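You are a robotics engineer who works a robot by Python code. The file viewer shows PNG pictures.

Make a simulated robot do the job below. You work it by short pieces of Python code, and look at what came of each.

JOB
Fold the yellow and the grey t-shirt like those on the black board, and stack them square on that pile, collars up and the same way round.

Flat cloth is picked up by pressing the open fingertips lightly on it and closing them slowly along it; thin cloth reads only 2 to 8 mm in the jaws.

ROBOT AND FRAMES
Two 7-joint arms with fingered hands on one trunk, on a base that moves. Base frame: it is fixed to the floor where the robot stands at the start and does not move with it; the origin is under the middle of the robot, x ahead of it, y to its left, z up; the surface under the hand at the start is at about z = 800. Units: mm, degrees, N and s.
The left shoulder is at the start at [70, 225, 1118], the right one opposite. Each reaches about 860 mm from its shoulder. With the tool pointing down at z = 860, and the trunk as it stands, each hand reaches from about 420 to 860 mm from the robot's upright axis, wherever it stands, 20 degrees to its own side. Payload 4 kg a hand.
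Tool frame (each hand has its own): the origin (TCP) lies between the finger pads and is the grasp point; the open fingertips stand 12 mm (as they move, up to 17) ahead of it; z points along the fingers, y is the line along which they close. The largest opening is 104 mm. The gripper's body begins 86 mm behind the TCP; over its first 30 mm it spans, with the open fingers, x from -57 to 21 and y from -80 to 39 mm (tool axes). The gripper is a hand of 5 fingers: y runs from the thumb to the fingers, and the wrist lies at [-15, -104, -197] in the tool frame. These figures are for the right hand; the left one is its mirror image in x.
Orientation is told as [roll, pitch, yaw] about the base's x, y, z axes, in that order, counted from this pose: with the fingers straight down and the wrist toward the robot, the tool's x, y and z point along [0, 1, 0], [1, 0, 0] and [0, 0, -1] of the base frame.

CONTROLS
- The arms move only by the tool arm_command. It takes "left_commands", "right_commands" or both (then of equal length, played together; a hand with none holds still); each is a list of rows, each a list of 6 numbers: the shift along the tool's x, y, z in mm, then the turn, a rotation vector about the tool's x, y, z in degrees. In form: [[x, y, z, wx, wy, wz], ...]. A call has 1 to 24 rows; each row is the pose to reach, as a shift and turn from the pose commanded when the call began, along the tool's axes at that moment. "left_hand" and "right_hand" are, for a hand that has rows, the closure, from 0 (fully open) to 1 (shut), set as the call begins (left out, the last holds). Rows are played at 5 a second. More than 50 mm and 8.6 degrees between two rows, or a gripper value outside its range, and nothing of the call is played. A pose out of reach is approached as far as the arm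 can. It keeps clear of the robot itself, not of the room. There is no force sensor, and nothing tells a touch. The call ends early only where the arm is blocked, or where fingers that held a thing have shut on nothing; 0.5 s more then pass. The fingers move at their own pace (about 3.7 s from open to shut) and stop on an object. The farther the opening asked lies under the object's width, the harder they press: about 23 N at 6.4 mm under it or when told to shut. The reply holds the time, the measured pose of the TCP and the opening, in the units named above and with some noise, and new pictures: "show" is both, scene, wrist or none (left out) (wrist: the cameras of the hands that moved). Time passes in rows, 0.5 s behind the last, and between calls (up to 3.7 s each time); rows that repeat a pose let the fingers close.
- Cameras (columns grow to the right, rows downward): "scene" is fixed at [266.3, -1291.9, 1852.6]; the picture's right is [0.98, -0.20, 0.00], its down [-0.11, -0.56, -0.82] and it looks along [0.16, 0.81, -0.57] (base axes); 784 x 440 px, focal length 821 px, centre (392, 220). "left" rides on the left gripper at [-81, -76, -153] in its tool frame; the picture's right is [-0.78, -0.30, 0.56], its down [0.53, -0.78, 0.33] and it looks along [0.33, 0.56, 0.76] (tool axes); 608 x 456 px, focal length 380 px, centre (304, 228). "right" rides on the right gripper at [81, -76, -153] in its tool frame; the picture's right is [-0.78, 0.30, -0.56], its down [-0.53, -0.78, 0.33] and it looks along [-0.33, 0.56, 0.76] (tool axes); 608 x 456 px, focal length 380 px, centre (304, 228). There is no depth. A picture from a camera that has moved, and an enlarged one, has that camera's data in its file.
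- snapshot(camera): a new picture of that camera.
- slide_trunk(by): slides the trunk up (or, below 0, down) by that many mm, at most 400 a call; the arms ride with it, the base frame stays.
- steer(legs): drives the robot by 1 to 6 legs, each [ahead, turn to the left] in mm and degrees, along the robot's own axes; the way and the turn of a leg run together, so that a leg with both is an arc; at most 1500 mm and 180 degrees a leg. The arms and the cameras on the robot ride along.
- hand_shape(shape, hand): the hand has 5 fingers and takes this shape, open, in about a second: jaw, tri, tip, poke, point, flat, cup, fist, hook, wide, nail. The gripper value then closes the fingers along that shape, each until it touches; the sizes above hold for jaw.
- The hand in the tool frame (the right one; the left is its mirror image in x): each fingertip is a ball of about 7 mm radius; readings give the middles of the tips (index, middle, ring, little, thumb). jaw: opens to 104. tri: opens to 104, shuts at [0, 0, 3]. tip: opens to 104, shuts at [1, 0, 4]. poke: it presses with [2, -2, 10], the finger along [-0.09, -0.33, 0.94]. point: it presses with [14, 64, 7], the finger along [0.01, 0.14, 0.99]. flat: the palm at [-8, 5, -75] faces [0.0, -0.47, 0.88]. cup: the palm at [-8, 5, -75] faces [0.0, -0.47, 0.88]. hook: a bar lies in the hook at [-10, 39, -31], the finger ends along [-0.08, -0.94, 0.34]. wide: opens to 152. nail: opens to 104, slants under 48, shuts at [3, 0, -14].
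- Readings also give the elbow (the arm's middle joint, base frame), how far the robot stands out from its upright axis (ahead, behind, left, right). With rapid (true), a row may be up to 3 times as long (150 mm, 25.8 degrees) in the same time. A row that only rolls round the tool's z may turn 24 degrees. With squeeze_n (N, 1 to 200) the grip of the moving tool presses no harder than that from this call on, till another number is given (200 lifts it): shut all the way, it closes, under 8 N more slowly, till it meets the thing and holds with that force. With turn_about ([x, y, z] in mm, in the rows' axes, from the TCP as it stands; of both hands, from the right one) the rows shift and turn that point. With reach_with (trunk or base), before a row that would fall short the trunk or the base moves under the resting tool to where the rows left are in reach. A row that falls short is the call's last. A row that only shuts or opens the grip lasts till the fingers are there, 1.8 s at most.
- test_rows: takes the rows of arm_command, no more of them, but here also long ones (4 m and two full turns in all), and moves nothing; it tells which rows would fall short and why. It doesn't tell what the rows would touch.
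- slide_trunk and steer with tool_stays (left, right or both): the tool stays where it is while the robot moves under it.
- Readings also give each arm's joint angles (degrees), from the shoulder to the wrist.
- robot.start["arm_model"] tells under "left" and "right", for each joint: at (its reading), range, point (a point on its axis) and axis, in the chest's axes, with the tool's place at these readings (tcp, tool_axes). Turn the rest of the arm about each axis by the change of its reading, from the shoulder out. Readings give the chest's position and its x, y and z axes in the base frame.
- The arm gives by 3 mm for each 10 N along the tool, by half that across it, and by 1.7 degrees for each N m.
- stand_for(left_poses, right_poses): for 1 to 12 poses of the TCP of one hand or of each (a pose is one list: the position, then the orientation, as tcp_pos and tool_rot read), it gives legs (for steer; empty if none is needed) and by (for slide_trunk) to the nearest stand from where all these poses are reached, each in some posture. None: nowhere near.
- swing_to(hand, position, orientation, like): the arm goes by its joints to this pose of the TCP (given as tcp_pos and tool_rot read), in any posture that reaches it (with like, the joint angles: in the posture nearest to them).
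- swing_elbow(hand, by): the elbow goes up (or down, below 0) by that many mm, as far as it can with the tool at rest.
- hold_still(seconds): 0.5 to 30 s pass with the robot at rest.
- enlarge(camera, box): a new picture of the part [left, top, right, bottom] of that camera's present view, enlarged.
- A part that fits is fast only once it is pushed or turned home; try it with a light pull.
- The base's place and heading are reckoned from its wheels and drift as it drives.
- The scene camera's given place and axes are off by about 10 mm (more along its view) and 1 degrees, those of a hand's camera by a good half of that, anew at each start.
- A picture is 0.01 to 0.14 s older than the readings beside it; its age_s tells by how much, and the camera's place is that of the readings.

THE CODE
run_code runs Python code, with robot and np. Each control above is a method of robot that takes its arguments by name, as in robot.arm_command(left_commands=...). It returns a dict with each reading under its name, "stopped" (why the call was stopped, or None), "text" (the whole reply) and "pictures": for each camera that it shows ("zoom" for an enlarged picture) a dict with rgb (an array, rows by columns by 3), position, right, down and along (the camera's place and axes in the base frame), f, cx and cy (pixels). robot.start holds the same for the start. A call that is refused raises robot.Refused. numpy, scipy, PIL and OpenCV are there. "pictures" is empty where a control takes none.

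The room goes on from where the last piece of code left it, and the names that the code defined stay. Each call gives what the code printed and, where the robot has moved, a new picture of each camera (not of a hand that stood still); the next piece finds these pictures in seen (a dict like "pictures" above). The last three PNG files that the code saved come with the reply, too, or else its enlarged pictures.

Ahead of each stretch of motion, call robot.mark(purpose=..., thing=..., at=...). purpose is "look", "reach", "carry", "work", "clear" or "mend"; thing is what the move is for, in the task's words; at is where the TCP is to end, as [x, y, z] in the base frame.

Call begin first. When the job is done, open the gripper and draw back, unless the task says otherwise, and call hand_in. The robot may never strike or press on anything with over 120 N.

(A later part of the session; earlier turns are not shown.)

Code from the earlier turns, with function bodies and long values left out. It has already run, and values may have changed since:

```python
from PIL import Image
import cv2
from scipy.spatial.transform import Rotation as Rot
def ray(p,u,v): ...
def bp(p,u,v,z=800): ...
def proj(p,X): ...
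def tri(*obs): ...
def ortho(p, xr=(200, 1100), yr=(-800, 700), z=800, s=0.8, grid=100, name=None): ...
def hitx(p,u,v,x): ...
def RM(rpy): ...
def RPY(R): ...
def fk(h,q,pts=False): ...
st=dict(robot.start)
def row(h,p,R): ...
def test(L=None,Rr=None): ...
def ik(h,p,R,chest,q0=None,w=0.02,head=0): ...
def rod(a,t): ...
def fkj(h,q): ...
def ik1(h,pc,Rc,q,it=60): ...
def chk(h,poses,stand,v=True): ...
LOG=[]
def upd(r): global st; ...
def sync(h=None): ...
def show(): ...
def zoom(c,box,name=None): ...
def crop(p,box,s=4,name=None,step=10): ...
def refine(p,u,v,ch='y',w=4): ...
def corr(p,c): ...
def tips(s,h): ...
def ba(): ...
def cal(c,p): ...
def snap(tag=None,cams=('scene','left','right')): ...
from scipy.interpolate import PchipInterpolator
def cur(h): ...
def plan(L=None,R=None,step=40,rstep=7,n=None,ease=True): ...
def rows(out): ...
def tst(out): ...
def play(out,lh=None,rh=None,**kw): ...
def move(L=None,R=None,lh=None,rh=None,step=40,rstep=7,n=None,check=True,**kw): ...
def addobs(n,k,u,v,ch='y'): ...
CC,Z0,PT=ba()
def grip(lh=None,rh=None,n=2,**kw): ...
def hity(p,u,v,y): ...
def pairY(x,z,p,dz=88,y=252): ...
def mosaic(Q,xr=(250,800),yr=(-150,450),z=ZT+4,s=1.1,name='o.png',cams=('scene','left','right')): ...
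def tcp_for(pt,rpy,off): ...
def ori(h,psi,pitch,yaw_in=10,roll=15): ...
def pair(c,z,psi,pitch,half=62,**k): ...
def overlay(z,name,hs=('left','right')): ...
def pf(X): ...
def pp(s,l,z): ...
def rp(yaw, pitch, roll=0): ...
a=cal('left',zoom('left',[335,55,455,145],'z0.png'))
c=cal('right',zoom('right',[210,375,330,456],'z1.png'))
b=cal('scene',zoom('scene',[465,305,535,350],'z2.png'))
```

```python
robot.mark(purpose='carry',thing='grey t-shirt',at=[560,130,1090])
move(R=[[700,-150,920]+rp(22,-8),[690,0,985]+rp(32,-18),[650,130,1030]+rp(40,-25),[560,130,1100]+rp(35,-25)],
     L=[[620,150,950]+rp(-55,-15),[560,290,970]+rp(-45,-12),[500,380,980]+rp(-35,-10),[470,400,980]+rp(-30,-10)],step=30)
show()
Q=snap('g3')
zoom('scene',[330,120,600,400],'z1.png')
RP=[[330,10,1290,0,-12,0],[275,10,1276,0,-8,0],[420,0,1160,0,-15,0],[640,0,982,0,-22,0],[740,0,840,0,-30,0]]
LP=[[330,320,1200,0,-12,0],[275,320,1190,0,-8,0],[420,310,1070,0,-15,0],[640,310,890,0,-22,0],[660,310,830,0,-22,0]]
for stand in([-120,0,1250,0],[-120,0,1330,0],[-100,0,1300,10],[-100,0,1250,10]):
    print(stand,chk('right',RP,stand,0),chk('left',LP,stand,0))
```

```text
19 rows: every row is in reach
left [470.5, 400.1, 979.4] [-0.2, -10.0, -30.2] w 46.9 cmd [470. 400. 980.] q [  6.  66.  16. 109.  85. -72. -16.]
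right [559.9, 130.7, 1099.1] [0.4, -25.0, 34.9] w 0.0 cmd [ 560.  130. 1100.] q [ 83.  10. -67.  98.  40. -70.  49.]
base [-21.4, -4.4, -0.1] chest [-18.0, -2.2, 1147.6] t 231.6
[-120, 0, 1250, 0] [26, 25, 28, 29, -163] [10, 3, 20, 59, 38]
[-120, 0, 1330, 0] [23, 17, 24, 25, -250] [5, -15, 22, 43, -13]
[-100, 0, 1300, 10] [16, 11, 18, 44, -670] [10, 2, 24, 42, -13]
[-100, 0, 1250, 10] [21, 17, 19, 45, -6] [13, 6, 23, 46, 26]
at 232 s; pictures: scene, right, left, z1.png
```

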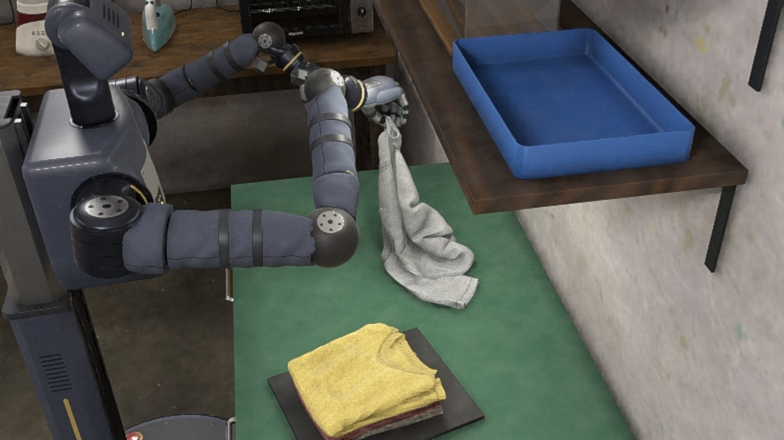

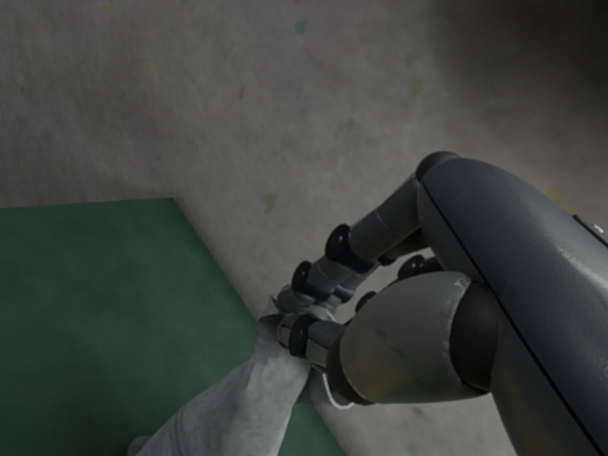

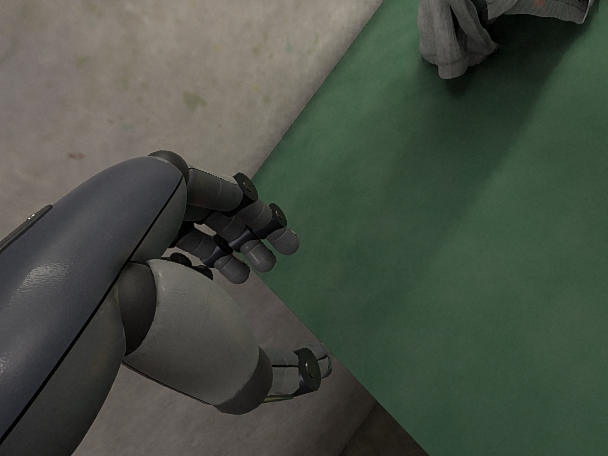

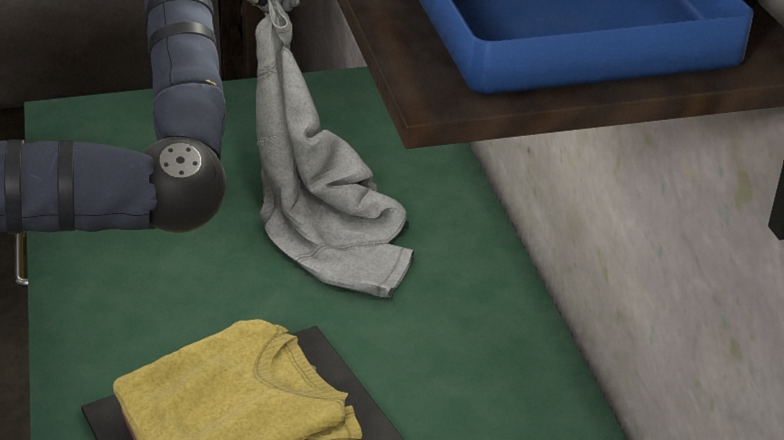

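```python
robot.mark(purpose='work',thing='grey t-shirt',at=[390,70,1370])
upd(robot.steer(legs=[[-105,0]]));upd(robot.slide_trunk(by=100));sync()
move(R=[[410,100,1280]+rp(20,-20),[390,70,1375]+rp(5,-18)],L=[[390,380,1050]+rp(-50,-20),[390,360,1040]+rp(-70,-30)],step=25)
show()
Q=snap('g4')
zoom('scene',[220,0,460,300],'z1.png');
```

```text
11 rows: every row is in reach
left [390.0, 360.0, 1040.8] [0.4, -29.9, -70.2] w 46.9 cmd [ 390.  360. 1040.] q [ 24.  50.   3.  81. 111. -89. -68.]
right [389.8, 69.6, 1375.6] [0.2, -17.9, 5.0] w 0.0 cmd [ 390.   70. 1375.] q [122.   8. -74.  89.  68. -97.  74.]
base [-123.0, -3.3, 0.1] chest [-123.6, -1.7, 1247.2] t 238.0
at 238 s; pictures: scene, right, left, z1.png
```

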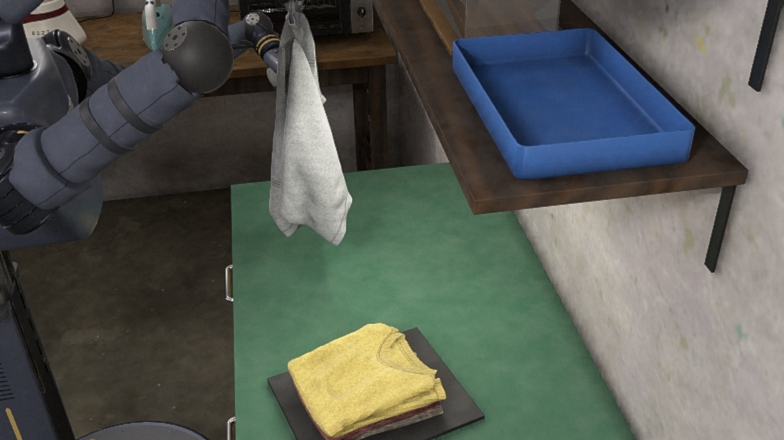

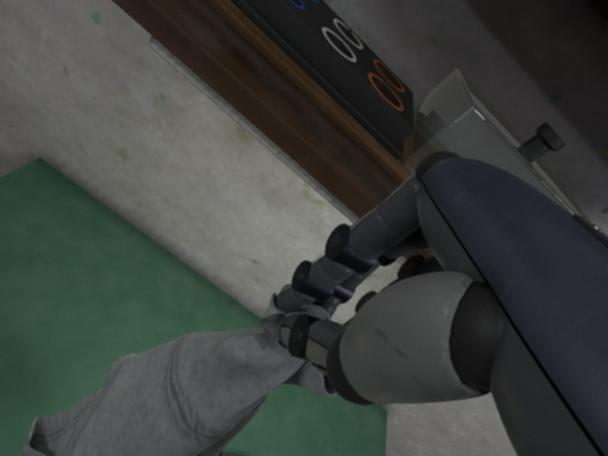

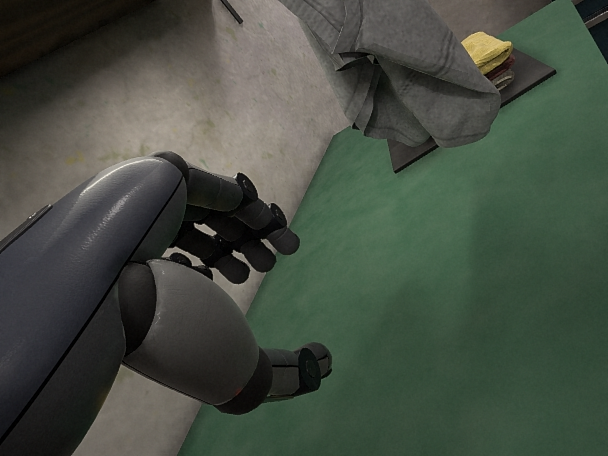

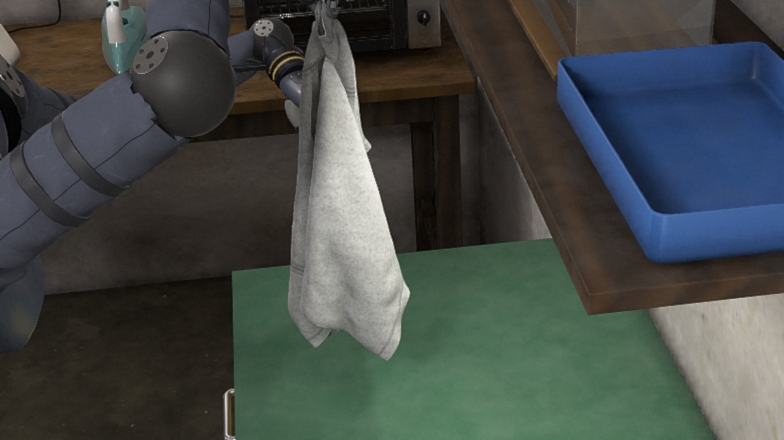

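```python
zl=cal('left',zoom('left',[275,0,515,180],'z0.png'))
zs1=cal('scene',zoom('scene',[240,0,380,130],'z1.png'))
zs2=cal('scene',zoom('scene',[240,125,380,255],'z2.png'))
```

```text
at 241 s; pictures: z0.png, z1.png, z2.png
```

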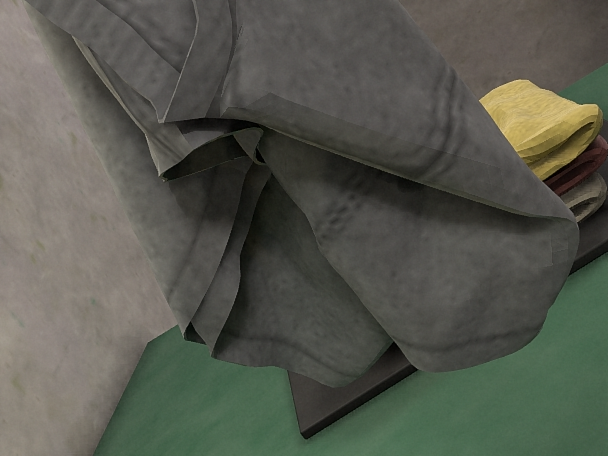

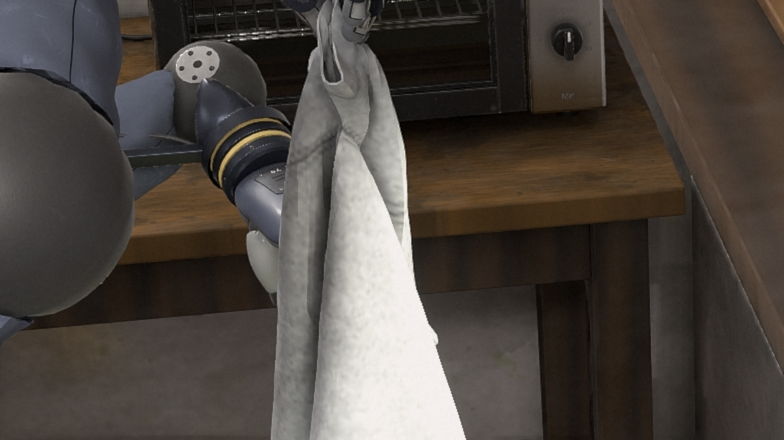

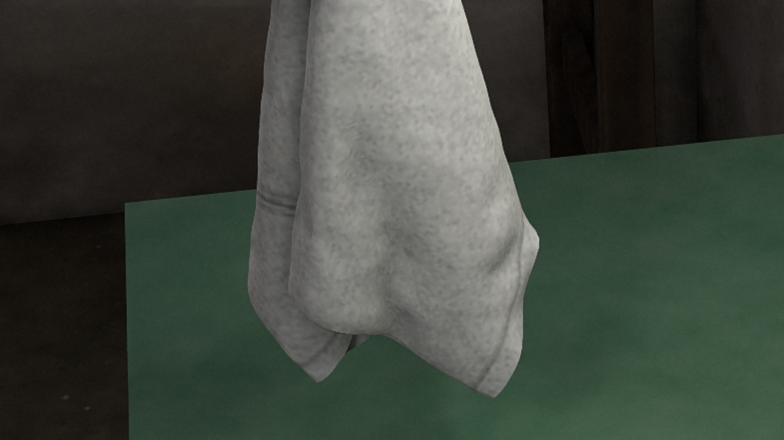

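```python
print('corner?',tri((zl,165,178),(zs1,436,340)),tri((zl,163,122),(zs1,436,340)))
print('hem fold',tri((zl,187,340),(zs2,538,240)),tri((zl,213,355),(zs2,538,240)))
print('low hem',tri((zl,335,385),(zs2,495,397)))
print('low sleeve',tri((zl,435,371),(zs2,318,381)),tri((zl,530,345),(zs2,318,381)))
zr=cal('right',zoom('right',[0,270,380,456],'z0.png'))
print('neck',tri((zl,163,122),(Q['right'],36,418)),tri((zl,165,178),(Q['right'],36,418)))
```

```text
corner? (array([ 406.8,  182.9, 1104.5]), [39.3, 39.3]) (array([ 404.8,  161.9, 1114.8]), [39.0, 39.0])
hem fold (array([467.3,  43.6, 988.6]), [1.1, 1.1]) (array([463.5,  50.6, 980.2]), [4.9, 4.9])
low hem (array([433.4,   4.7, 910.5]), [3.1, 3.1])
low sleeve (array([353.8,  51.6, 912.6]), [23.0, 23.0]) (array([334.9,  50. , 906.3]), [3.1, 3.1])
neck (array([ 387.2,  126.6, 1088.3]), [2.5, 2.5]) (array([ 394.8,  127.2, 1072.4]), [0.6, 0.6])
at 241 s; pictures: z0.png
```

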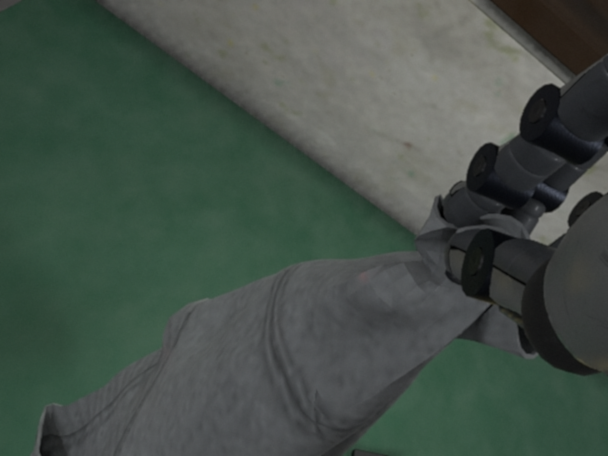

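```python
robot.mark(purpose='reach',thing='grey t-shirt hem corner',at=[410,150,1000])
move(R=[[385,55,1375]+rp(50,-18),[380,40,1375]+rp(95,-18)],L=[[390,340,1020,-45,-15,-35],[400,300,1005,-85,0,-5]],lh=0.45,step=25,rstep=6)
robot.hold_still(seconds=1.5)
show()
Q=snap('g5')
zs=cal('scene',zoom('scene',[220,100,400,260],'z1.png'))
```

```text
21 rows: every row is in reach
left [399.6, 300.9, 1005.5] [-84.9, 0.0, -5.2] w 56.3 cmd [ 400.  300. 1005.] q [ 10.  42.   2.  78. 125. -68.   1.]
right [379.7, 39.3, 1375.7] [0.1, -17.8, 95.4] w 0.0 cmd [ 380.   40. 1375.] q [ 99.  13. -47.  68. 113. -88. -28.]
base [-123.0, -3.3, 0.1] chest [-123.7, -1.8, 1248.3] t 245.2
at 247 s; pictures: scene, right, left, z1.png
```

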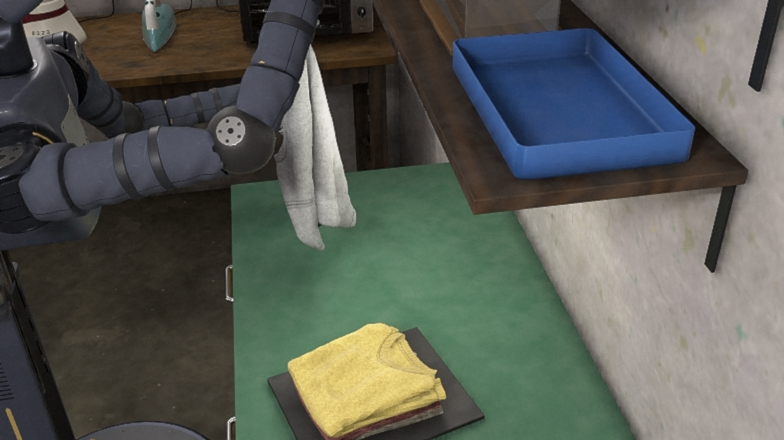

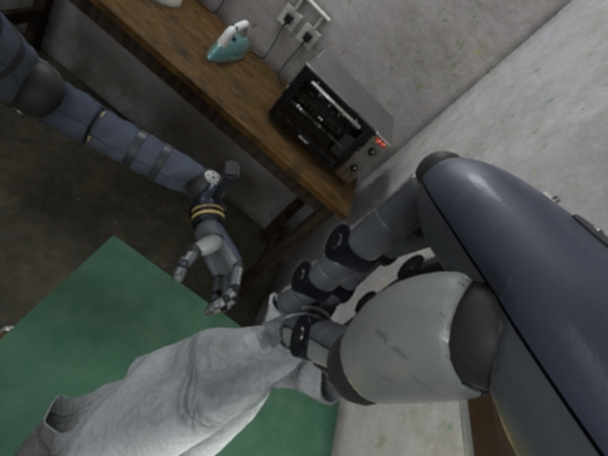

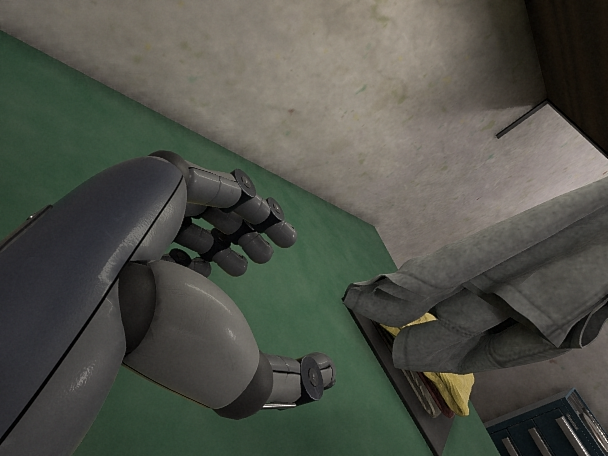

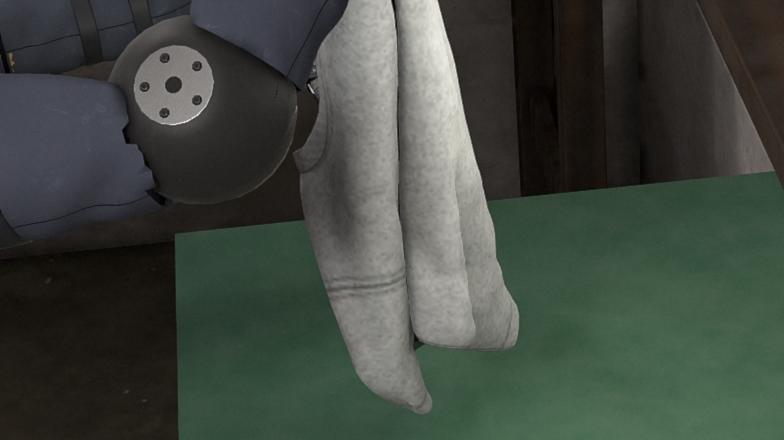

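```python
def upright(p,target,W=900,H=800,f=None,name=None):
    # virtual camera at the same place, level, looking at target
    o=np.array(p['position']);a=np.array(target,float)-o;dist=np.linalg.norm(a);a/=dist
    r=np.cross(a,[0,0,1]);r/=np.linalg.norm(r);d=np.cross(a,r)
    v=dict(position=o,right=r,down=d,along=a,f=f or 2.2*dist,cx=W/2,cy=H/2)
    uu,vv=np.meshgrid(np.arange(W)+.5,np.arange(H)+.5)
    X=o+100*(a+((uu-v['cx'])/v['f'])[...,None]*r+((vv-v['cy'])/v['f'])[...,None]*d)
    uv=(proj(p,X)-.5).astype(np.float32);uv[((X-o)@p['along'])<1]=-10
    im=cv2.remap(np.ascontiguousarray(p['rgb']),uv[...,0],uv[...,1],cv2.INTER_CUBIC)
    v['rgb']=im
    if name: Image.fromarray(np.clip(255*(im/255.)**0.7,0,255).astype(np.uint8)).save(name)
    return v
zl=cal('left',zoom('left',[330,165,608,380]))
ul=upright(zl,[395,80,1000],name='u.png',f=1000,W=700,H=800)
print(proj(ul,[[406,117,988],[445,83,910]]))
```

```text
[[302.8 458.1]
 [230.9 603.9]]
at 247 s; pictures: u.png
```

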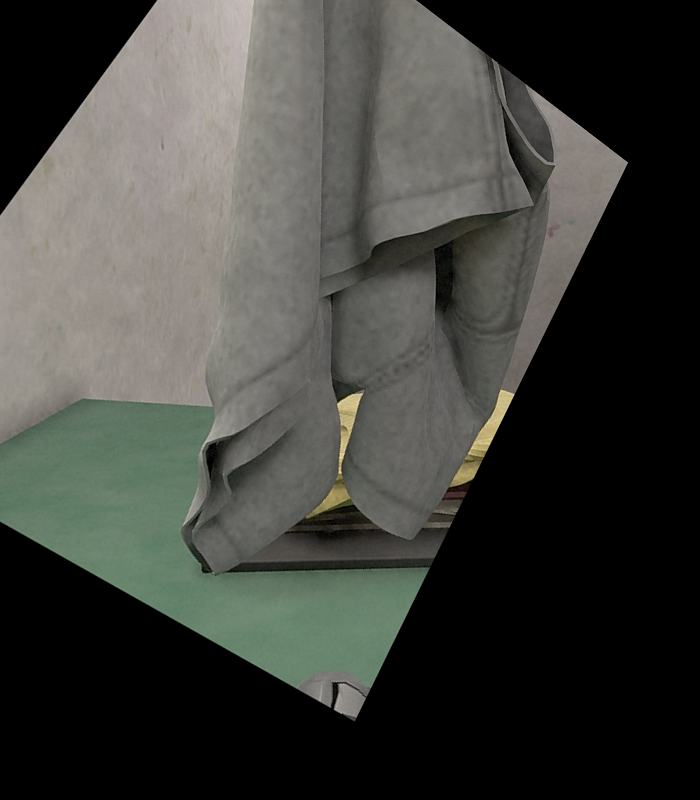

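```python
zr=cal('right',zoom('right',[0,340,160,456]))
im=zr['rgb'].copy()
o,d=ray(ul,533,207)
for t in range(300,470,20):
    X=o+d*t;a=proj(zr,X);cv2.circle(im,(int(a[0]),int(a[1])),3,(255,0,0),-1);cv2.putText(im,str(t),(int(a[0])+4,int(a[1])),0,0.4,(255,255,0),1);print(t,X,a)
Image.fromarray(im).save('z0.png')
print('neck',tri((ul,553,165),(zs,295,152)))
```

```text
300 [ 329.4  150.7 1080.5] [447.5 -59.5]
320 [ 329.2  130.7 1078.9] [402.7  -1.3]
340 [ 328.9  110.8 1077.3] [354.4  61.3]
360 [ 328.6   90.9 1075.7] [302.1 129.1]
380 [ 328.4   70.9 1074.1] [245.5 202.5]
400 [ 328.1   51.  1072.5] [183.8 282.5]
420 [ 327.9   31.1 1071. ] [116.5 369.8]
440 [ 327.6   11.1 1069.4] [ 42.6 465.6]
460 [ 327.4   -8.8 1067.8] [-38.8 571.1]
neck (array([ 323. ,   62. , 1088.9]), [1.3, 1.3])
at 247 s; pictures: z0.png
```

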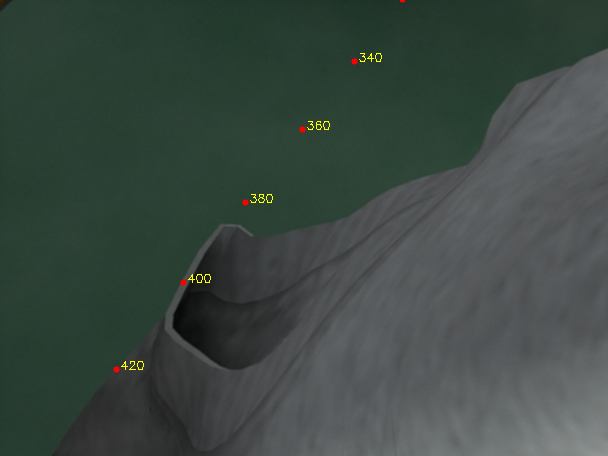

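```python
print('low hem',tri((ul,212,573),(zs,516,345)),'sleeve tip',tri((ul,415,540),(zs,428,412)),tri((ul,350,500),(zs,428,412)),tri((ul,415,540),(zs,362,385)))
g4=[l for l in LOG if l[0]=='g4'][0][1];L4=cal('left',g4['left'])
def turned(p,c0,c1,deg):
    M=rod([0,0,1],np.radians(deg));q=dict(p)
    q['position']=M@(np.array(p['position'])-np.array([*c0,0]))+np.array([*c1,0])
    for k in('right','down','along'): q[k]=M@p[k]
    return q
u4=upright(L4,[400,90,1050],f=1100,W=700,H=700,name='u.png')
for deg in(70,80,90):
    T=turned(L4,(392,70),(380,42),deg)
    pz=lambda u,v:(275+u*240/608,v*240/608)
    print(deg,tri((T,*pz(165,178)),(ul,533,207)),tri((T,*pz(163,122)),(ul,553,165)),tri((T,*pz(335,385)),(ul,212,573)))
```

```text
low hem (array([465.6,  52.7, 909.5]), [3.2, 3.2]) sleeve tip (array([385.6,  -9.3, 905.4]), [8.5, 8.5]) (array([402.2, -19.8, 917.2]), [9.6, 9.6]) (array([362.7,  23.1, 916.9]), [11.4, 11.4])
70 (array([ 328.2,   64.6, 1073.2]), [0.5, 0.5]) (array([ 321.5,   54.3, 1088.5]), [0.1, 0.1]) (array([459.6,  60.9, 911.6]), [1.0, 1.0])
80 (array([ 328.1,   55.9, 1072.6]), [0.4, 0.4]) (array([ 321.2,   44.2, 1088.2]), [0.1, 0.1]) (array([454.5,  73.2, 914.9]), [3.8, 3.8])
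90 (array([ 328. ,   47.3, 1072.1]), [0.2, 0.2]) (array([ 320.9,   33.6, 1088. ]), [0.3, 0.3]) (array([449.3,  84.5, 917.6]), [7.0, 7.0])
at 247 s; pictures: u.png
```

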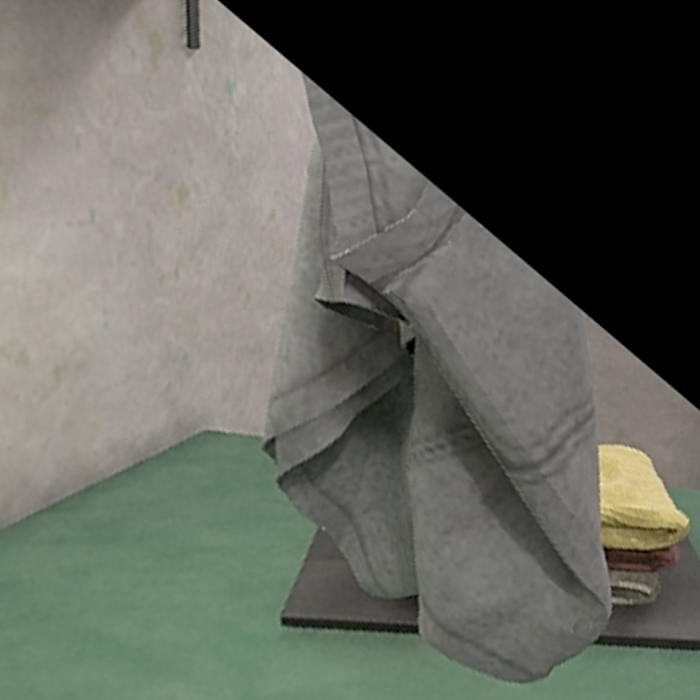

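```python
T=turned(L4,(392,70),(380,42),67)
def curve_match(pa,ptsa,pb,polyb):
    polyb=np.array(polyb,float);dense=np.vstack([np.linspace(polyb[i],polyb[i+1],30) for i in range(len(polyb)-1)])
    for u,v in ptsa:
        res=[tri((pa,u,v),(pb,*q)) for q in dense];k=int(np.argmin([r[1][0] for r in res]));print((u,v),res[k][0],res[k][1],dense[k])
print('outer');curve_match(ul,[(533,207),(490,213),(455,220),(410,235),(375,247),(325,278)],T,[pz(*q) for q in[(165,178),(195,148),(240,131),(260,130),(255,160)]])
print('inner');curve_match(ul,[(500,220),(470,232),(430,252),(400,268),(330,295)],T,[pz(*q) for q in[(165,178),(245,155),(262,165)]])
print('shoulder');curve_match(ul,[(548,200),(540,260),(522,340),(490,415)],T,[pz(*q) for q in[(163,122),(220,118),(270,128),(400,170),(570,222),(578,250)]])
print('seam');curve_match(ul,[(515,170),(500,110),(490,60)],T,[pz(*q) for q in[(165,178),(143,130),(105,85),(75,40)]])
```

```text
outer
(533, 207) [ 328.3   61.6 1073.4] [0.0, 0.0] [345.   65.4]
(490, 213) [ 344.2   60.5 1070.8] [0.0, 0.0] [345.4  65. ]
(455, 220) [ 357.1   65.2 1068.4] [0.0, 0.0] [341.4  69. ]
(410, 235) [ 377.7   32.5 1058.9] [0.0, 0.0] [370.8  51.7]
(375, 247) [ 393.1   26.6 1053. ] [0.0, 0.0] [376.   51.4]
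(325, 278) [ 414.    30.9 1039.9] [0.0, 0.0] [375.7  62.7]
inner
(500, 220) [ 340.4   61.5 1068.4] [0.0, 0.0] [346.7  68.4]
(470, 232) [ 351.9   53.4 1062.8] [0.0, 0.0] [355.4  65.9]
(430, 252) [ 368.7   37.5 1052.7] [0.0, 0.0] [371.9  61.3]
(400, 268) [ 381.4   34.3 1045.3] [0.0, 0.0] [376.3  63.9]
(330, 295) [ 412.3   30.4 1034.4] [1.9, 1.9] [378.4  65.1]
shoulder
(548, 200) [ 322.3   39.9 1074.5] [0.1, 0.1] [365.2  47.3]
(540, 260) [ 323.8   20.  1048.1] [0.0, 0.0] [401.   56.8]
(522, 340) [ 329.5   -7.6 1007.7] [0.1, 0.1] [449.1  72.1]
(490, 415) [343.3 -40.4 961.2] [0.2, 0.2] [497.7  86.9]
seam
(515, 170) [ 335.5   64.2 1087. ] [0.1, 0.1] [332.6  53.9]
(500, 110) [ 341.9   64.9 1108.4] [0.0, 0.0] [316.4  33.6]
(490, 60) [ 346.2   64.1 1125.7] [0.1, 0.1] [304.6  15.8]
at 247 s; pictures: none, as the robot has not moved
```

```python
polyT=[pz(*q) for q in[(570,222),(578,250),(560,300),(540,335),(490,360),(435,371),(410,362),(395,345),(320,245)]]
print('ul vs T');curve_match(ul,[(490,415),(455,470),(415,540),(380,525),(350,500),(343,465)],T,polyT)
zs=cal('scene',zoom('scene',[270,180,370,260],'z1.png'))
zl=cal('left',zoom('left',[380,285,520,390]));ul2=upright(zl,[375,10,940],name='u.png',f=2200,W=700,H=700)
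```

```text
ul vs T
(490, 415) [341.9  34.9 983.7] [0.3, 0.3] [418.7 119.9]
(455, 470) [360.  -37.2 932.2] [0.1, 0.1] [499.5 108.9]
(415, 540) [376.8   1.7 910.8] [1.9, 1.9] [468.4 142.1]
(380, 525) [397.8 -32.4 901.2] [0.1, 0.1] [491.7 126. ]
(350, 500) [417.5 -55.3 905. ] [0.1, 0.1] [500.2 106.9]
(343, 465) [423.4 -66.2 921.3] [0.1, 0.1] [500.2  88.4]
at 247 s; pictures: z1.png, u.png
```

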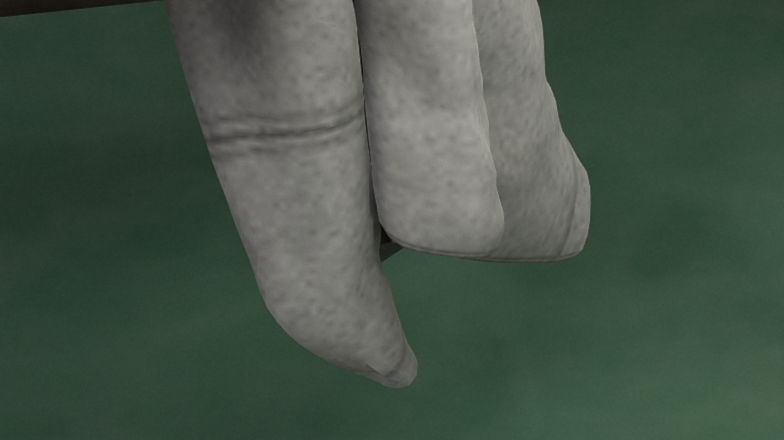

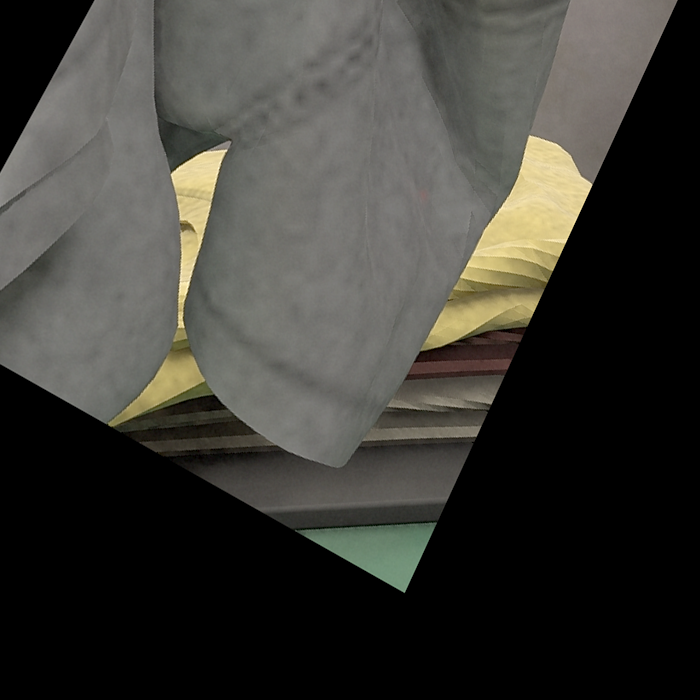

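```python
L=Q['left']
print('B1 predicted',proj(L,PT['B1']),'B3',proj(L,PT['B3']))
zb=cal('left',zoom('left',[325,275,385,320],'z0.png'));print(proj(zb,PT['B1']),proj(zb,PT['B1']-[0,0,8]))
polyS=[(205,140),(240,235),(270,315),(320,352),(375,380),(402,388),(417,372),(400,320),(382,262)]
curve_match(ul2,[(520,185),(470,250),(420,345),(375,420),(343,467),(270,443),(205,385),(185,320)],zs,polyS)
print(tri((ul2,343,467),(T,*pz(540,335))),tri((ul2,343,467),(zs,402,388)))
```

```text
B1 predicted [344.4 294. ] B3 [440.5 454.1]
[196.3 192.1] [162.9 214.1]
(520, 185) [339.7   4.6 976.1] [0.0, 0.0] [235.2 221.9]
(470, 250) [351.  -26.3 951.6] [0.1, 0.1] [283.8 325.2]
(420, 345) [361.6 -15.3 932.3] [0.0, 0.0] [314.8 348.2]
(375, 420) [370.9  -5.6 917.6] [0.0, 0.0] [340.9 362.6]
(343, 467) [377.6  -0.1 908.3] [0.1, 0.1] [359.8 372.3]
(270, 443) [395.1  -9.3 909.5] [0.0, 0.0] [411.8 377.5]
(205, 385) [397.8  25.5 935.6] [6.3, 6.3] [383.9 268. ]
(185, 320) [400.2  13.9 944.9] [9.9, 9.9] [383.9 268. ]
(array([380.8, -21.1, 902.6]), [3.5, 3.5]) (array([384.9, -10. , 904.9]), [6.5, 6.5])
at 247 s; pictures: z0.png
```

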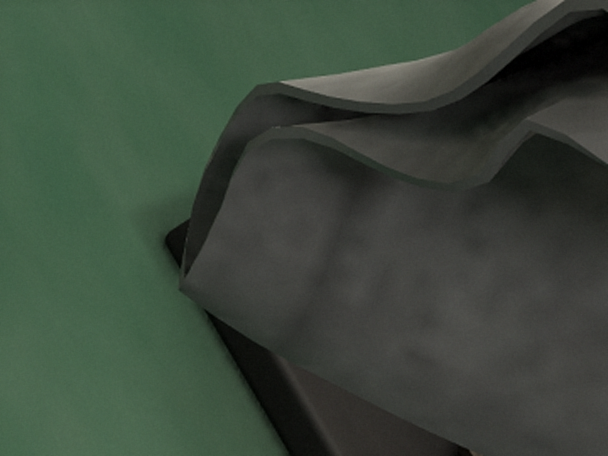

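```python
import warnings;warnings.filterwarnings('ignore')
def plan(L=None,R=None,step=40,rstep=7,n=None,ease=True):
    W={h:np.array([cur(h)]+[list(p) for p in w],float) for h,w in(('left',L),('right',R)) if w is not None}
    RO={h:Rot.from_euler('xyz',w[:,3:],degrees=True) for h,w in W.items()}
    seg=np.max([np.maximum(np.linalg.norm(np.diff(w[:,:3],axis=0),axis=1)/step,np.degrees((RO[h][:-1].inv()*RO[h][1:]).magnitude())/rstep) for h,w in W.items()],0)+1e-3
    s=np.r_[0,np.cumsum(seg)]
    QU={}
    for h in W:
        q=RO[h].as_quat()
        for i in range(1,len(q)):
            if q[i]@q[i-1]<0:q[i]*=-1
        QU[h]=q
    N=n or int(np.ceil(s[-1]))+(2 if ease and s[-1]>2 else 0)
    while True:
        wt=np.ones(N)
        if ease and N>3: wt[0]=.5;wt[-1]=.35;wt[-2]=.75
        t=np.cumsum(wt)/wt.sum()*s[-1]
        out={h:np.hstack([PchipInterpolator(s,w[:,:3],axis=0)(t),Rot.from_quat(PchipInterpolator(s,QU[h],axis=0)(t)).as_euler('xyz',degrees=True)]) for h,w in W.items()}
        ok=True
        for h,o in out.items():
            a=np.vstack([W[h][:1],o]);Rs=Rot.from_euler('xyz',a[:,3:],degrees=True)
            if np.linalg.norm(np.diff(a[:,:3],axis=0),axis=1).max()>49.5 or np.degrees((Rs[:-1].inv()*Rs[1:]).magnitude()).max()>8.5: ok=False
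        if ok: return out
        N+=1
def axes(z,y):
    z=np.array(z,float);z/=np.linalg.norm(z);y=np.array(y,float);y-=z*(y@z);y/=np.linalg.norm(y)
    return list(RPY(np.stack([np.cross(y,z),y,z],1)))
OG=axes([1,0,-0.1],[0,-1,0]);OM=axes([0.5,-0.5,-0.707],[0.5,-0.5,0.707])
o=plan(L=[[340,190,985]+OM,[285,10,985]+OG],R=[[380,40,1400]+rp(95,-18),[380,40,1425]+rp(95,-18)],step=30,rstep=8.2);tst(o)
chk('left',[[round(float(x)) for x in p] for p in([340,190,985]+OM,[285,10,985]+OG,[381,-9,974]+OG)],[-123,0,1247,0])
```

```text
25 rows: every row is in reach
l [340, 190, 985, 0, -45, -45] margin 22 [ -6.  68. -22. 122. -21.   7.  75.] el [ -48.  527. 1113.] wr [ 200.  351. 1051.]
l [285, 10, 985, 84, 0, -90] margin 11 [ 24.  40. -81. 133. -49. -49.  -8.] el [  56.  423. 1006.] wr [  90.  115. 1021.]
l [381, -9, 974, 84, 0, -90] margin 25 [ 37.  35. -81. 119. -41. -43.  -1.] el [ 120.  398. 1025.] wr [ 186.   96. 1010.]
at 247 s; pictures: scene
```

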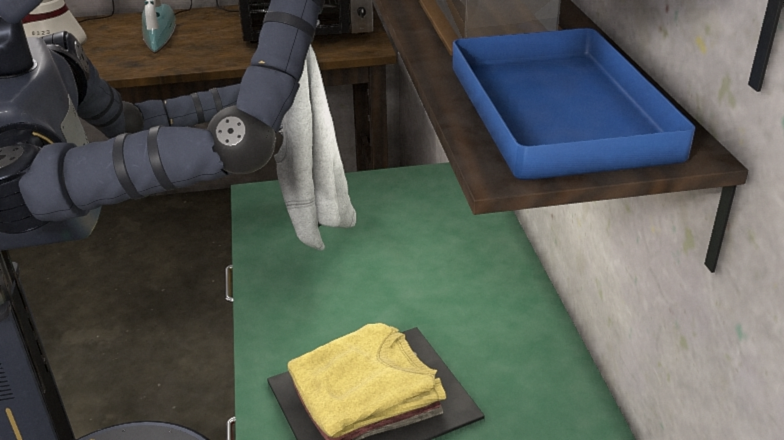

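```python
robot.mark(purpose='reach',thing='grey t-shirt sleeve',at=[381,-9,974])
o=plan(L=[[315,190,985]+OM,[290,-5,982]+OG],R=[[380,40,1400]+rp(95,-18),[380,40,1425]+rp(95,-18)],step=30,rstep=8.4,n=24)
if tst(o): play(o,0.5,None)
show()
Q=snap('g6')
zs=cal('scene',zoom('scene',[230,130,380,250],'z1.png'))
ul=upright(Q['left'],[370,0,985],name='u.png',f=700,W=700,H=700)
```

```text
25 rows: every row is in reach
left [289.6, -4.7, 983.0] [84.2, 0.1, -89.8] w 52.0 cmd [290.  -5. 982.] q [ -22.    8.  -33.  132.    8.  -24. -100.]
right [379.7, 39.3, 1426.0] [0.1, -17.9, 95.2] w 0.0 cmd [ 380.   40. 1425.] q [107.   9. -47.  57. 115. -92. -29.]
base [-123.0, -3.3, 0.1] chest [-123.7, -2.1, 1247.0] t 252.5
at 252 s; pictures: scene, right, left, z1.png, u.png
```

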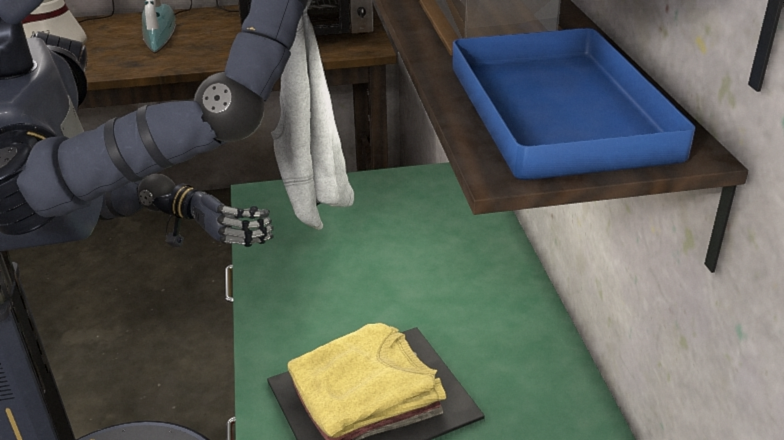

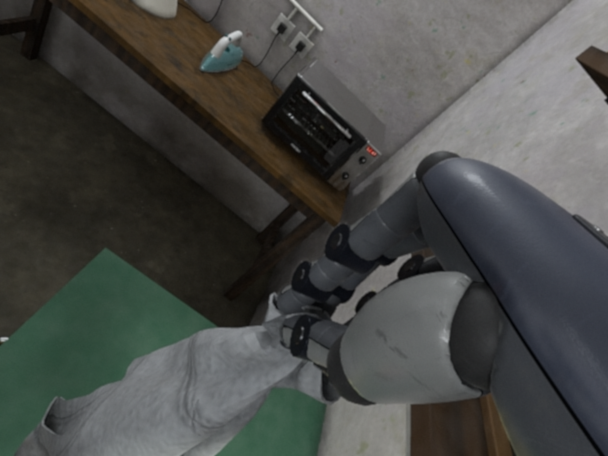

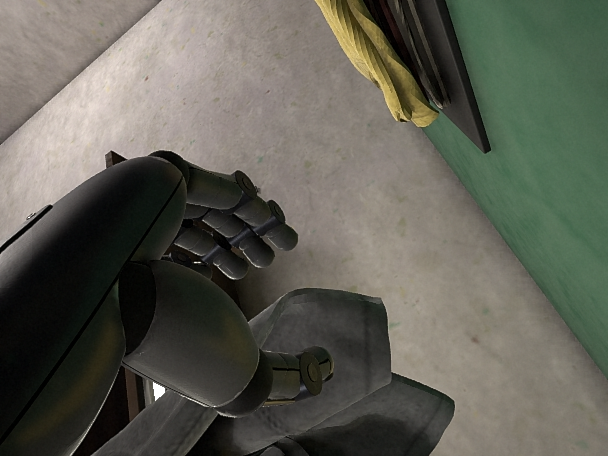

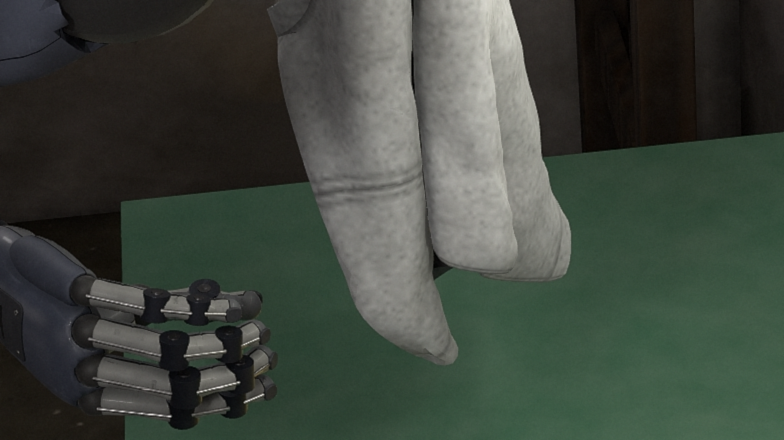

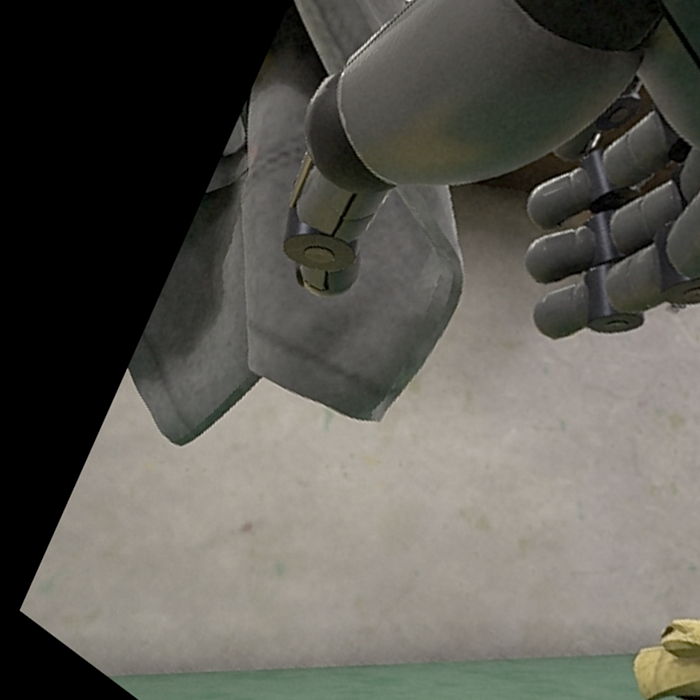

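```python
u2=dict(ul2);u2['position']=ul2['position']+[0,0,50.3]
for q in[(378,420),(250,370),(462,275)]:
    print(q,[tri((ul,*q),(u2,*w)) for w in[(343,467),(185,320),(520,185)]])
polyU=[(250,370),(300,397),(378,420),(420,360),(460,290),(455,200)]
curve_match(u2,[(470,250),(420,345),(343,467),(270,443),(205,385),(185,320)],ul,polyU)
print('scene');curve_match(zs,[(450,364),(400,345),(360,315)],ul,polyU)
overlay(zs,'z0.png',('left',))
```

```text
(378, 420) [(array([377.4, -11.5, 957.3]), [3.6, 3.6]), (array([420.1, -31.4, 974.6]), [6.3, 6.3]), (array([349.1, -15.5, 987.5]), [33.1, 33.1])]
(250, 370) [(array([373.8,  36.6, 975.1]), [0.5, 0.5]), (array([410.6,  27.2, 993.2]), [8.7, 8.7]), (array([ 348.5,   30.2, 1001.3]), [32.4, 32.4])]
(462, 275) [(array([359.9, -20. , 981.8]), [34.5, 34.5]), (array([ 401.9,  -44.1, 1004. ]), [30.8, 30.8]), (array([ 342.1,  -35.2, 1011.8]), [3.5, 3.5])]
(470, 250) [351.3 -33.2 999.9] [0.2, 0.2] [451.7 304.5]
(420, 345) [362.1 -23.6 979.5] [0.1, 0.1] [417.1 364.1]
(343, 467) [373.8  36.6 975.1] [0.5, 0.5] [250. 370.]
(270, 443) [389.1  34.3 978.9] [0.5, 0.5] [250. 370.]
(205, 385) [412.3 -24.4 967.5] [0.0, 0.0] [375.3 419.2]
(185, 320) [418.7 -35.6 979.3] [0.2, 0.2] [393.9 397.2]
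scene
(450, 364) [391.9 -18.7 963. ] [0.4, 0.4] [378. 420.]
(400, 345) [368.8   5.  962.4] [0.1, 0.1] [337.7 408.1]
(360, 315) [351.3  32.3 966.3] [0.0, 0.0] [272.4 382.1]
at 252 s; pictures: z0.png
```

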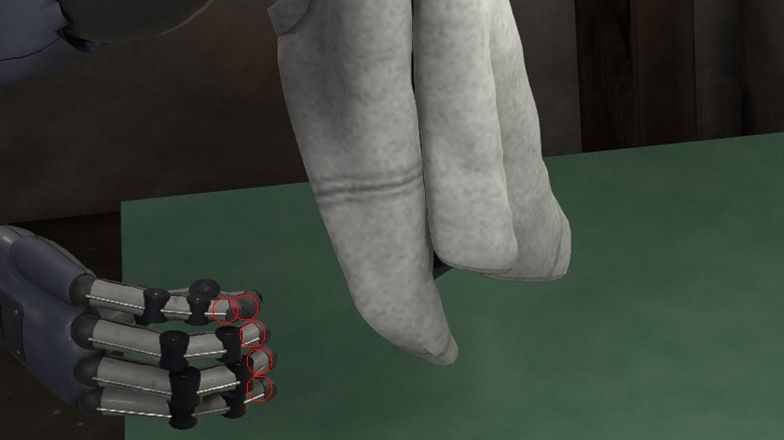

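```python
OG=axes([1,0,-0.1],[0,-0.92,0.38])
move(R=[[410,35,1425]+rp(50,-18),[425,30,1425]+rp(0,-18)],L=[[290,-5,982]+axes([1,0,-0.1],[0,-0.98,0.2]),[295,-3,978]+OG],step=25,rstep=7)
robot.hold_still(seconds=1)
Q=snap('g7')
zs=cal('scene',zoom('scene',[230,130,380,250],'z1.png'))
ul=upright(Q['left'],[370,0,985],name='u.png',f=700,W=700,H=700)
```

```text
16 rows: every row is in reach
at 258 s; pictures: scene, right, left, z1.png, u.png
```

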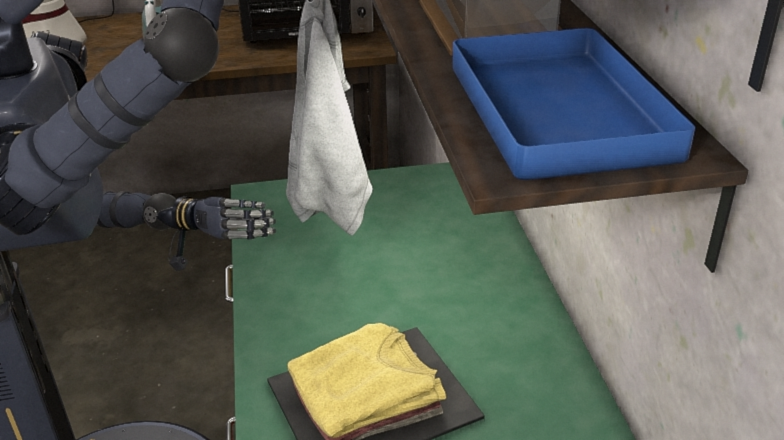

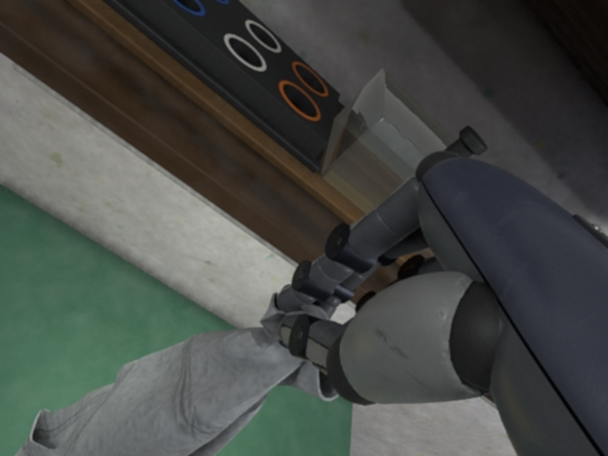

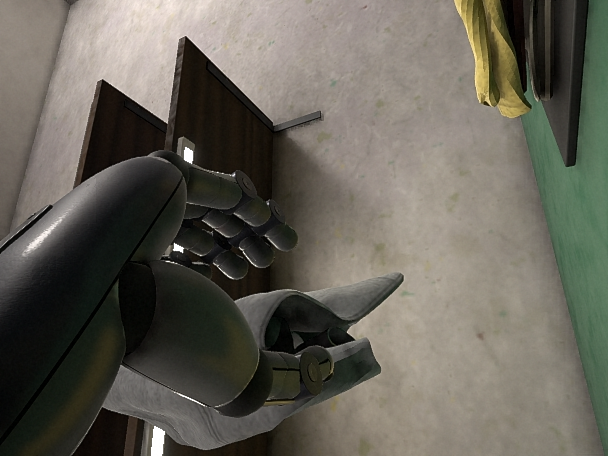

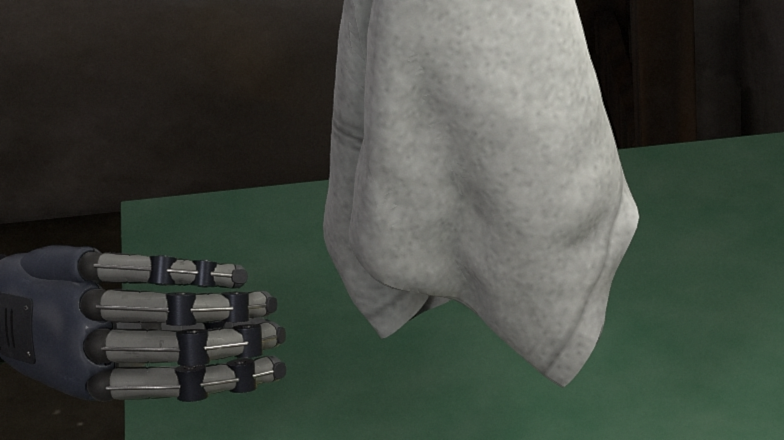

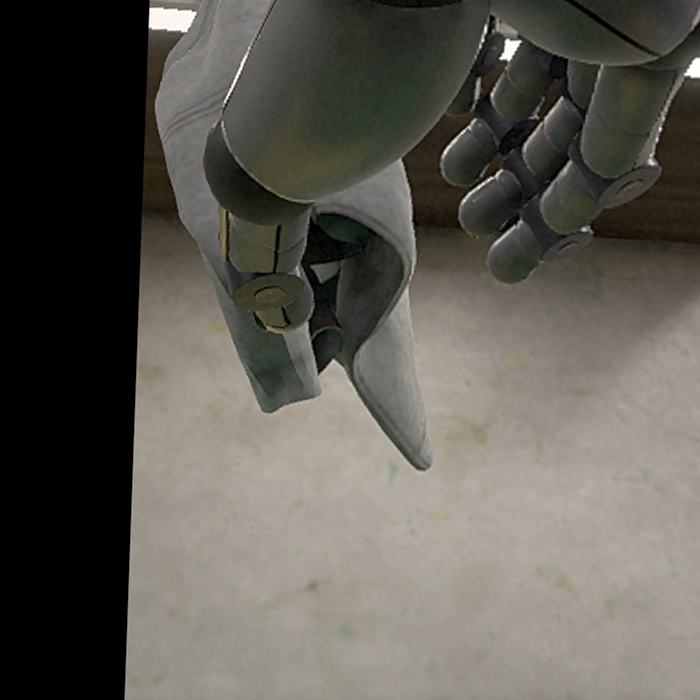

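```python
print('tip',tri((ul,320,393),(zs,385,337)),tri((ul,268,411),(zs,385,337)))
print('low hem',tri((ul,425,469),(zs,565,386)))
print('kink');curve_match(zs,[(325,240),(350,290),(333,130)],ul,[(320,393),(305,330),(280,250),(230,170),(160,110)])
print('body');curve_match(zs,[(357,250),(400,288),(455,298)],ul,[(315,212),(370,215),(405,265),(385,320),(352,365),(425,469)])
zl=cal('left',zoom('left',[230,260,420,420]));u3=upright(zl,[370,10,975],name='u.png',f=1400,W=700,H=700)
print(tips(st,'left'))
```

```text
tip (array([361.8,  11.7, 964.5]), [0.3, 0.3]) (array([362.4,  28.3, 955.5]), [2.2, 2.2])
low hem (array([447.3, -48. , 959.3]), [0.0, 0.0])
kink
(325, 240) [ 337.3   34.  1014.3] [0.2, 0.2] [266.2 227.9]
(350, 290) [346.8  21.6 989.7] [0.1, 0.1] [298.1 307.9]
(333, 130) [ 349.2   65.9 1060.7] [0.2, 0.2] [184.1 130.7]
body
(357, 250) [ 350.9   -5.4 1030.7] [0.1, 0.1] [372.4 218.4]
(400, 288) [ 369.8  -18.7 1013.3] [0.0, 0.0] [397.4 285.9]
(455, 298) [398.1 -10.2 997.3] [0.1, 0.1] [363.4 349.5]
[[ 299.   -35.1  985.3]
 [ 300.7  -29.1 1001. ]
 [ 298.4  -23.4 1017.4]
 [ 287.1  -18.1 1032.9]
 [ 295.5   28.9  965.6]]
at 258 s; pictures: u.png
```

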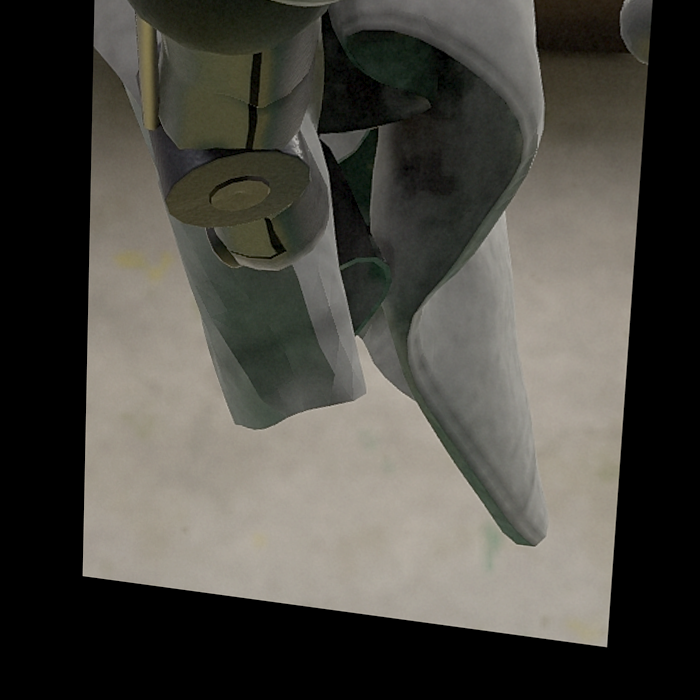

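```python
OG=axes([0.97,0.22,-0.05],[0.22,-0.86,0.45])
move(L=[[325,15,981]+OG,[366,26,982]+OG],lh=0.63,step=10,rstep=4)
show()
Q=snap('g8')
zs=cal('scene',zoom('scene',[250,160,350,240],'z1.png'))
zl=cal('left',zoom('left',[200,200,440,420]));u3=upright(zl,[366,26,982],name='u.png',f=900,W=700,H=700)
```

```text
10 rows: every row is in reach
left [365.7, 26.5, 982.8] [86.8, -26.8, -75.8] w 40.0 cmd [366.  26. 982.] q [-17.  -2. -26. 114.  24.   4. -99.]
right [424.9, 29.4, 1425.9] [0.0, -18.0, 0.3] w 0.0 cmd [ 425.   30. 1425.] q [127.   9. -76.  79.  70. -96.  66.]
base [-123.0, -3.3, 0.1] chest [-123.7, -2.0, 1247.4] t 260.3
at 261 s; pictures: scene, left, z1.png, u.png
```

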